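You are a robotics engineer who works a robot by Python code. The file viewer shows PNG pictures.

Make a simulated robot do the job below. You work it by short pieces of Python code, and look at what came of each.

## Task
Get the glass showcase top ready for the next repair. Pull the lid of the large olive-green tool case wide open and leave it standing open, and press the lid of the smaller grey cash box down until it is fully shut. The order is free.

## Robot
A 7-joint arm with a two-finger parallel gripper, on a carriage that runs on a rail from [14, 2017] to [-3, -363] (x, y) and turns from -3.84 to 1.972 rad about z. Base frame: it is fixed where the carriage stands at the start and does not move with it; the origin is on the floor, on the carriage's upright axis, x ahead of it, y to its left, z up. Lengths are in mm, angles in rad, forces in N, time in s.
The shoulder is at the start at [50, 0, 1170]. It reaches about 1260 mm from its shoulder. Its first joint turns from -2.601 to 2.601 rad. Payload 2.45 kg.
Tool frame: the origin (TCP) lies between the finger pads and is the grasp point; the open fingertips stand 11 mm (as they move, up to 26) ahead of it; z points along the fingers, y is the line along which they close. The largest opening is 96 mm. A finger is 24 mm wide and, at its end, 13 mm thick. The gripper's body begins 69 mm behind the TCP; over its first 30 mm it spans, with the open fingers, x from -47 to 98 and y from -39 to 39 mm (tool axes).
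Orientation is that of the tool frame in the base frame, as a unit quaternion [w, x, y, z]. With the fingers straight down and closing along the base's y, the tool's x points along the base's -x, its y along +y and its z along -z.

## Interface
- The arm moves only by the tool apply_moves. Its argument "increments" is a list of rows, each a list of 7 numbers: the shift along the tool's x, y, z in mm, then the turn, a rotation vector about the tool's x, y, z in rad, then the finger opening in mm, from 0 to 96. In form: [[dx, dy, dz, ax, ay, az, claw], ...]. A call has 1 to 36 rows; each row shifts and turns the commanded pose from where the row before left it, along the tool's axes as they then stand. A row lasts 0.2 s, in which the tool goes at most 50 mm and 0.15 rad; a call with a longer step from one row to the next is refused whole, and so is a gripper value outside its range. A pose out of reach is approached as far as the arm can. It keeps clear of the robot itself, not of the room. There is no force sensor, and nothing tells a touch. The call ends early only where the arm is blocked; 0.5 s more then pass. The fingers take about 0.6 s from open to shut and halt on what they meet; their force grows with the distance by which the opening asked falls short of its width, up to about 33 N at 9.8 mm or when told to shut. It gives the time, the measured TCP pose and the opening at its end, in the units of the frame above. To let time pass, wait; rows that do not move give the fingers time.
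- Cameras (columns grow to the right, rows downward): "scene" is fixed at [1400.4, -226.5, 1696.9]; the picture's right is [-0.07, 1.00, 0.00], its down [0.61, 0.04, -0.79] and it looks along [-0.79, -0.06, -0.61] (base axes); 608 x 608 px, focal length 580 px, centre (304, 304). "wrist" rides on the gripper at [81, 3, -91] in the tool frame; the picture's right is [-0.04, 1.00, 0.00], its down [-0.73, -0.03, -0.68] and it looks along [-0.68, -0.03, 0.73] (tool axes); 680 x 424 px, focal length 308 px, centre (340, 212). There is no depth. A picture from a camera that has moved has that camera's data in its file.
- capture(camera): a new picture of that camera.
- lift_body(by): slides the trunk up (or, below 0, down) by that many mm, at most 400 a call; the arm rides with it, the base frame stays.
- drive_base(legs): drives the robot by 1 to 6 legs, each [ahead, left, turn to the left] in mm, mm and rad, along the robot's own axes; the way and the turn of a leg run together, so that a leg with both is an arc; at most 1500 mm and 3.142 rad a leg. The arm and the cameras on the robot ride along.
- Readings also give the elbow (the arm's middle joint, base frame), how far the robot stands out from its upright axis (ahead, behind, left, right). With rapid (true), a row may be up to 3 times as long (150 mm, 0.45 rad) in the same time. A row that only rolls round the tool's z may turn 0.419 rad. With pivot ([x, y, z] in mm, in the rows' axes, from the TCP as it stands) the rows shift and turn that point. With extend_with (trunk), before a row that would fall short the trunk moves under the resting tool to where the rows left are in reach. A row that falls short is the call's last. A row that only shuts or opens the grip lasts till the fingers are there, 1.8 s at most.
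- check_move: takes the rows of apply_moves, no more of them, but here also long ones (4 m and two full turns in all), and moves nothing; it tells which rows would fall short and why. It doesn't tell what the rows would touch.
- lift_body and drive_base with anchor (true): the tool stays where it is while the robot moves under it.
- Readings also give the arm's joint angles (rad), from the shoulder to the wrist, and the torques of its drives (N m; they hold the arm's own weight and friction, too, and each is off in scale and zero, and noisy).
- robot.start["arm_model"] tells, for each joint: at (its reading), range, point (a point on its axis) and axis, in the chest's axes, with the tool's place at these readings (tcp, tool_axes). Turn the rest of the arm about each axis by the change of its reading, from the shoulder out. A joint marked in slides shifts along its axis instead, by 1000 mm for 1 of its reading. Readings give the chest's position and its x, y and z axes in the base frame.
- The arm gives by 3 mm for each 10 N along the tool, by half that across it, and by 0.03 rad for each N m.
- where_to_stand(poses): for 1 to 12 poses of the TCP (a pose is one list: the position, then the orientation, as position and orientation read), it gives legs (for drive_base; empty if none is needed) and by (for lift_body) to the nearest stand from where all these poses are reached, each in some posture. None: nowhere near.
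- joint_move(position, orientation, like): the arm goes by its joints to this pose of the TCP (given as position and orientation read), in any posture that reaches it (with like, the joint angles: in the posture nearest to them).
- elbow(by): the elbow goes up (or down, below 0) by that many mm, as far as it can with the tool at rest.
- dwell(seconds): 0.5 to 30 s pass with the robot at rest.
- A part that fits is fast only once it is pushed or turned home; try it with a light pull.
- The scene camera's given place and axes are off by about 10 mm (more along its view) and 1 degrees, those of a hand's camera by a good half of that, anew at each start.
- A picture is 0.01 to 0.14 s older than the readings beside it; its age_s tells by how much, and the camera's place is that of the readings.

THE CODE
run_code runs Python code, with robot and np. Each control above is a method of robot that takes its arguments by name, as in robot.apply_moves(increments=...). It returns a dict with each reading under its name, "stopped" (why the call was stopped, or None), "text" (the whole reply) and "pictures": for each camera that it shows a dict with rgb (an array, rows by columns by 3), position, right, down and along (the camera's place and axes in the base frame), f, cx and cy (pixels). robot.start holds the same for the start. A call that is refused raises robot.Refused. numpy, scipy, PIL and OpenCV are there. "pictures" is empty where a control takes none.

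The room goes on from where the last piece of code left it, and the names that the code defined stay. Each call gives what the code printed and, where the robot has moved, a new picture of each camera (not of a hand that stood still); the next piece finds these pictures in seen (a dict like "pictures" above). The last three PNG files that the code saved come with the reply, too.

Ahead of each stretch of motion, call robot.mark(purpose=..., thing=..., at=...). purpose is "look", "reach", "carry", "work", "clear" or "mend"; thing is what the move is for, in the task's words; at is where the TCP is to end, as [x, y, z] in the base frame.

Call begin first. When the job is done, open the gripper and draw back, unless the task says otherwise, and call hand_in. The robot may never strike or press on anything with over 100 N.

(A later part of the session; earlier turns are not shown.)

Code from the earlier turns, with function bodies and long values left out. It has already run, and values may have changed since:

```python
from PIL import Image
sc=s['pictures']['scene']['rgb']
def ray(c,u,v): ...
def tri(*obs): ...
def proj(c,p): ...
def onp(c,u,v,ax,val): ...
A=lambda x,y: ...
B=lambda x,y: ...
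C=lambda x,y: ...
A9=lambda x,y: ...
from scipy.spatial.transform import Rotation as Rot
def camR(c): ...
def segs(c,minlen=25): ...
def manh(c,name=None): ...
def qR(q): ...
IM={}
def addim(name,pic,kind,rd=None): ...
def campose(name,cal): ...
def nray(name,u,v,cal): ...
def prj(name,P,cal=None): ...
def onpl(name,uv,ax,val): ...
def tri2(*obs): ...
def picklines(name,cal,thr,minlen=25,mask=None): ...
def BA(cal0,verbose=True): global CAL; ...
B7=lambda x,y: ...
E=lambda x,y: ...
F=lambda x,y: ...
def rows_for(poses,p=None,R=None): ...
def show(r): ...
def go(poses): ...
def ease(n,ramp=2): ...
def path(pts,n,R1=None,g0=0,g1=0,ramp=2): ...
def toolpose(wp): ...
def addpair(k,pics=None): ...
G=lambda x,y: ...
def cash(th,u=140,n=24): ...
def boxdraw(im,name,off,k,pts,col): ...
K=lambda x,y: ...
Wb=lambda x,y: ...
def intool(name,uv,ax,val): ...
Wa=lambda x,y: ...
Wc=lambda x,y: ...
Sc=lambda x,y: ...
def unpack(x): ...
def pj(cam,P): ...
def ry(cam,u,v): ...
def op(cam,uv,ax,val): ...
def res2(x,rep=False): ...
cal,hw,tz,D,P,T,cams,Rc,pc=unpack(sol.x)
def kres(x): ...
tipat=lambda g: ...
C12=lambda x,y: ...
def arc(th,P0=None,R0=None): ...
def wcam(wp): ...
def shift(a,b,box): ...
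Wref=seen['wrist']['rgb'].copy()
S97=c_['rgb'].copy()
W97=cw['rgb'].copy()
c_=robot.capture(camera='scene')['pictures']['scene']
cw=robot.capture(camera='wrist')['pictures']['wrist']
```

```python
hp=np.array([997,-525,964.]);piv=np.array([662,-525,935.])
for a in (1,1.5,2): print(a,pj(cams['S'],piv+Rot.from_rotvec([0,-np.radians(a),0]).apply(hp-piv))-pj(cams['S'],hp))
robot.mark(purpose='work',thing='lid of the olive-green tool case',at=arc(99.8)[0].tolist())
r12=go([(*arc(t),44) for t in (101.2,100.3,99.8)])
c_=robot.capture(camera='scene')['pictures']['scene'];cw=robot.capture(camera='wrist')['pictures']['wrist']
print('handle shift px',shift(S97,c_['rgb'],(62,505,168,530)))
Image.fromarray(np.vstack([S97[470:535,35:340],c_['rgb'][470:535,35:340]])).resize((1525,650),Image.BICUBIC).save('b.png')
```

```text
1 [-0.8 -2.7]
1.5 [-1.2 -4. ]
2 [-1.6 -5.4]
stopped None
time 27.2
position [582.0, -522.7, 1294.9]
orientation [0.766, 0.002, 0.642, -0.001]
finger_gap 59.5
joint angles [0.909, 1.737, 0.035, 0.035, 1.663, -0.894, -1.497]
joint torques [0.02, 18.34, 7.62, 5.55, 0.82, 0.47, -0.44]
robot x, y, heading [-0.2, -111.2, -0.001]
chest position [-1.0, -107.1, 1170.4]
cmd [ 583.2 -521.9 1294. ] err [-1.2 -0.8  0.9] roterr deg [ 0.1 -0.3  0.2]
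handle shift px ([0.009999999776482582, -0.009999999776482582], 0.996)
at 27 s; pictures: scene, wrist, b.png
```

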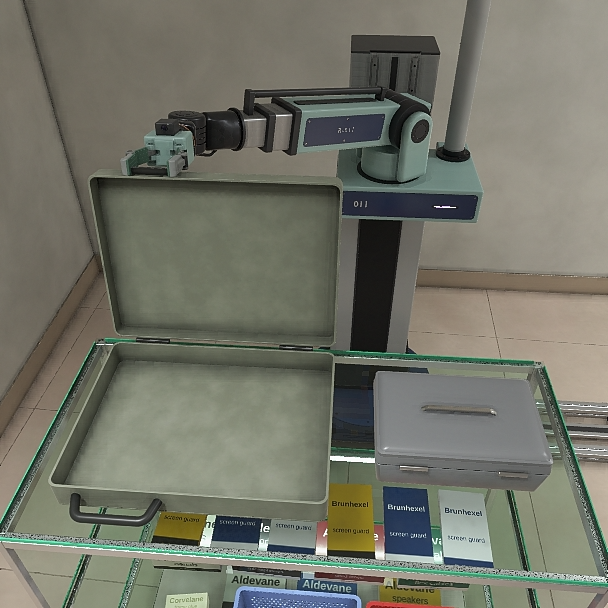

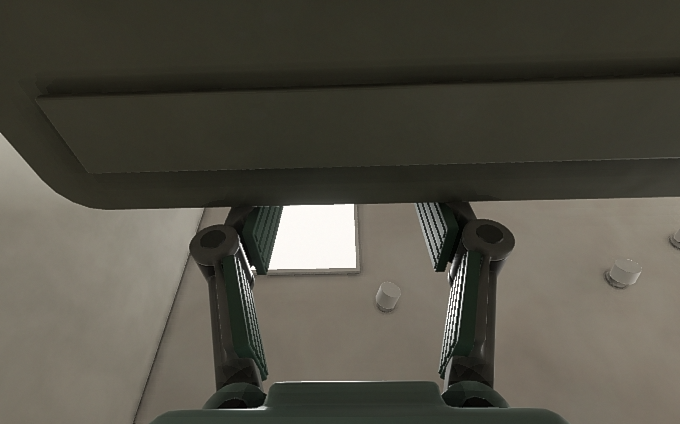

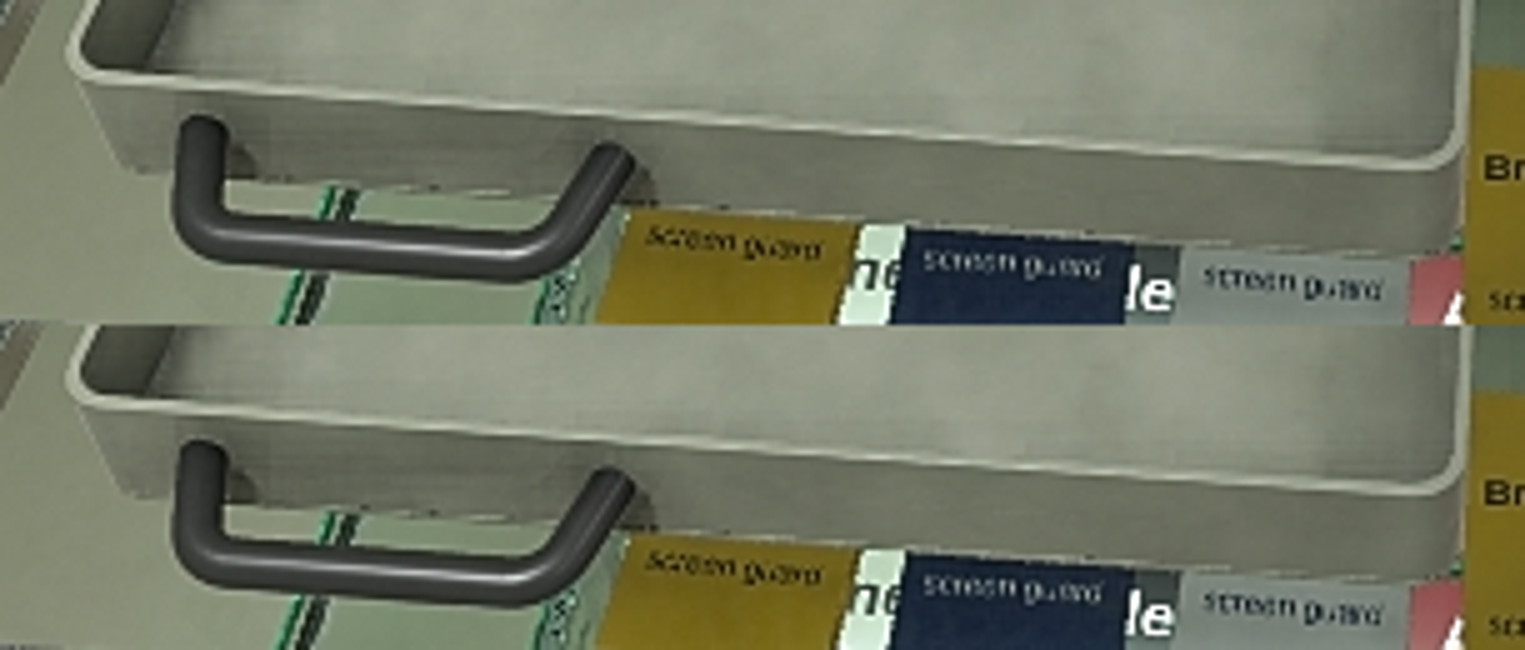

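```python
p0,R0=arc(99.8);up=-R0[:,0];back=-R0[:,2]
ps=[(p0,R0,78)]+[(p0+up*a+back*b,R0,g) for a,b,g in ((6,1,84),(20,8,92),(42,24,96),(68,44,96),(88,60,96),(98,68,96))]
print(robot.check_move(increments=rows_for(ps))['text'],ps[-1][0])
robot.mark(purpose='clear',thing='lid of the olive-green tool case',at=ps[-1][0].tolist())
r13=go(ps)
```

```text
every row is in reach [ 499.6 -521.2 1379. ]
stopped None
time 29.6
position [499.0, -522.5, 1378.4]
orientation [0.766, 0.005, 0.643, -0.005]
finger_gap 95.9
joint angles [1.047, 1.918, 0.023, 0.023, 1.562, -1.012, -1.269]
joint torques [1.26, 17.31, 13.62, 10.48, 1.22, 0.38, -0.38]
robot x, y, heading [-0.2, -111.1, -0.001]
chest position [-0.9, -107.0, 1170.4]
cmd [ 499.6 -521.2 1379. ] err [-0.6 -1.3 -0.6] roterr deg [ 0.1 -0.2 -0.4]
at 30 s; pictures: scene, wrist
```

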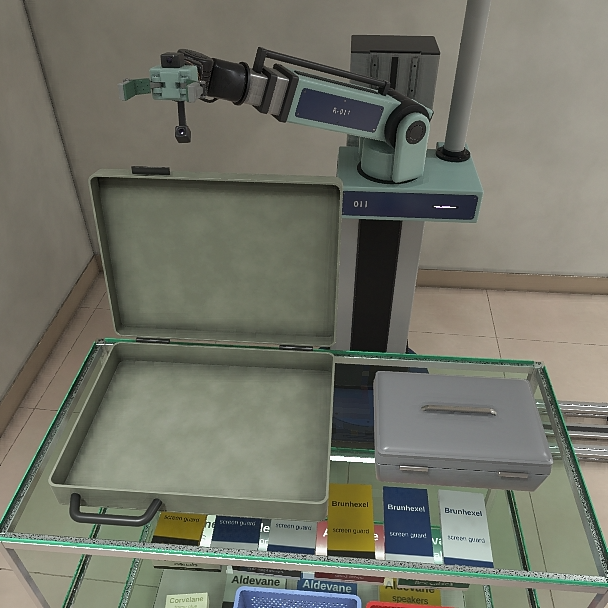

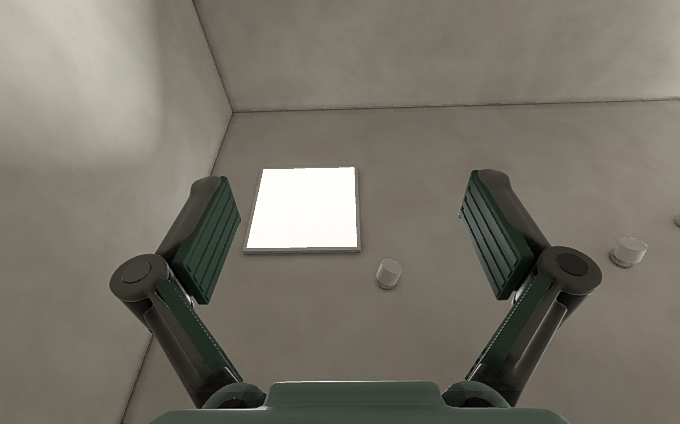

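```python
a_=seen['scene']['rgb'];b_=robot.capture(camera='scene')['pictures']['scene']['rgb']
print('lid drift',shift(a_,b_,(85,160,200,200)),'case vs start',shift(sc,b_,(62,505,168,530)),'cash lid vs pressed',shift(IM['S4']['pic']['rgb'],b_,(415,400,500,420)),'cash hinge',shift(IM['S4']['pic']['rgb'],b_,(390,458,545,485)))
q=op(cams['S'],(150,166.5),1,-524.8);print('tab tip',q,np.degrees(np.arctan2(q[2]-985.8,q[0]-657))-np.degrees(np.arctan2(10,315)))
Image.fromarray(b_).crop((30,140,580,540)).resize((1375,1000),Image.BICUBIC).save('a.png')
```

```text
lid drift ([-0.009999999776482582, -0.0], 0.999) case vs start ([-0.14000000059604645, 0.7099999785423279], 0.959) cash lid vs pressed ([0.009999999776482582, -0.009999999776482582], 0.913) cash hinge ([0.009999999776482582, 0.009999999776482582], 0.997)
tab tip [ 589.5 -524.8 1293.2] 100.56461225556396
at 30 s; pictures: a.png
```

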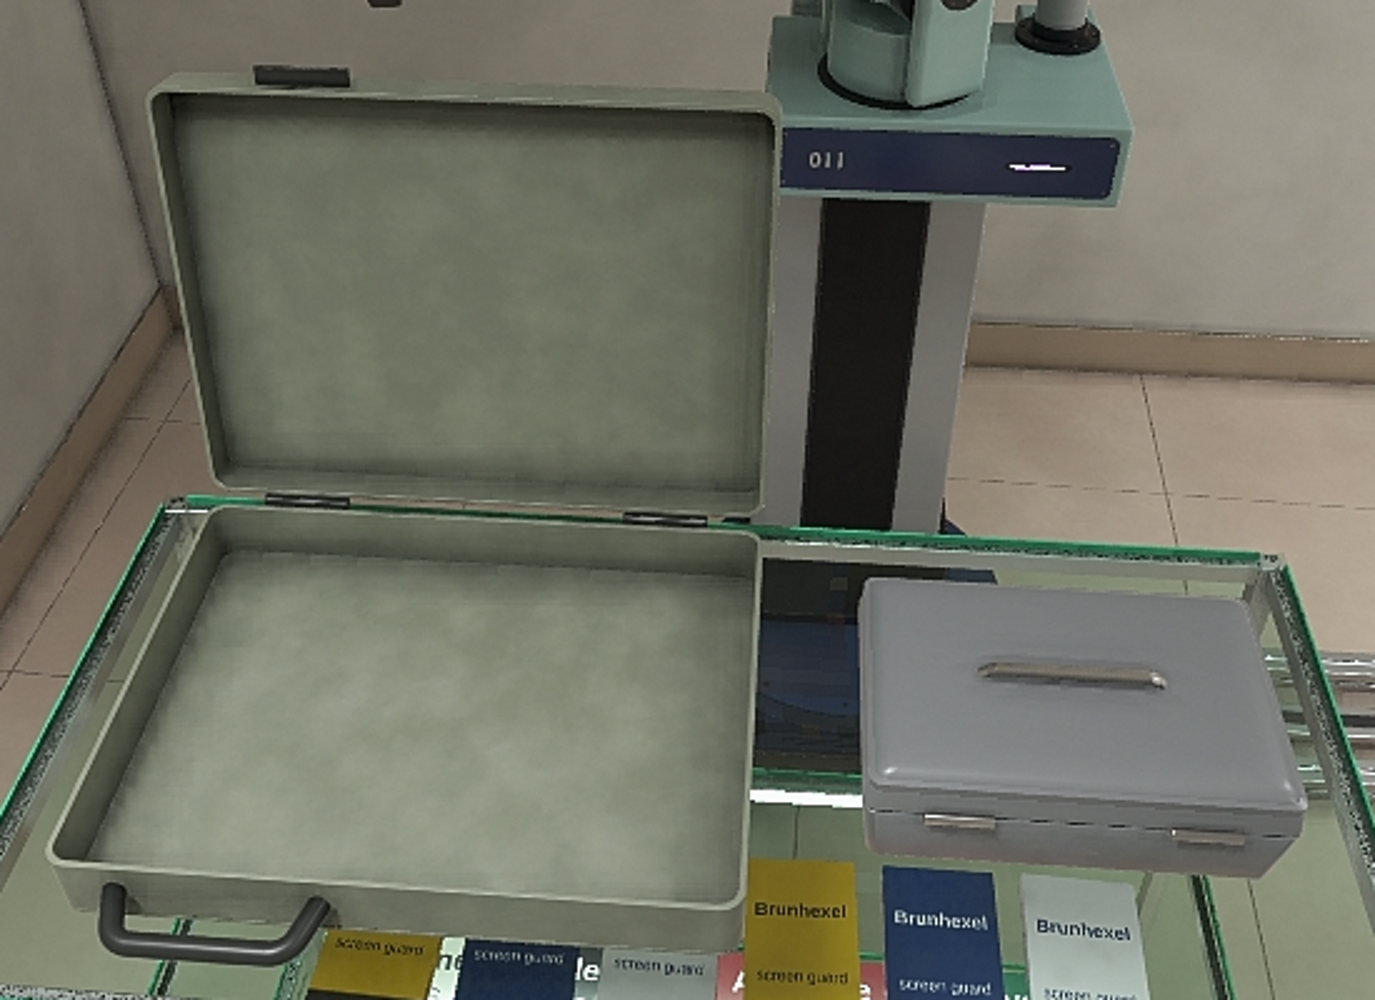

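Request:
hand_in()

```text
Handed in.
```

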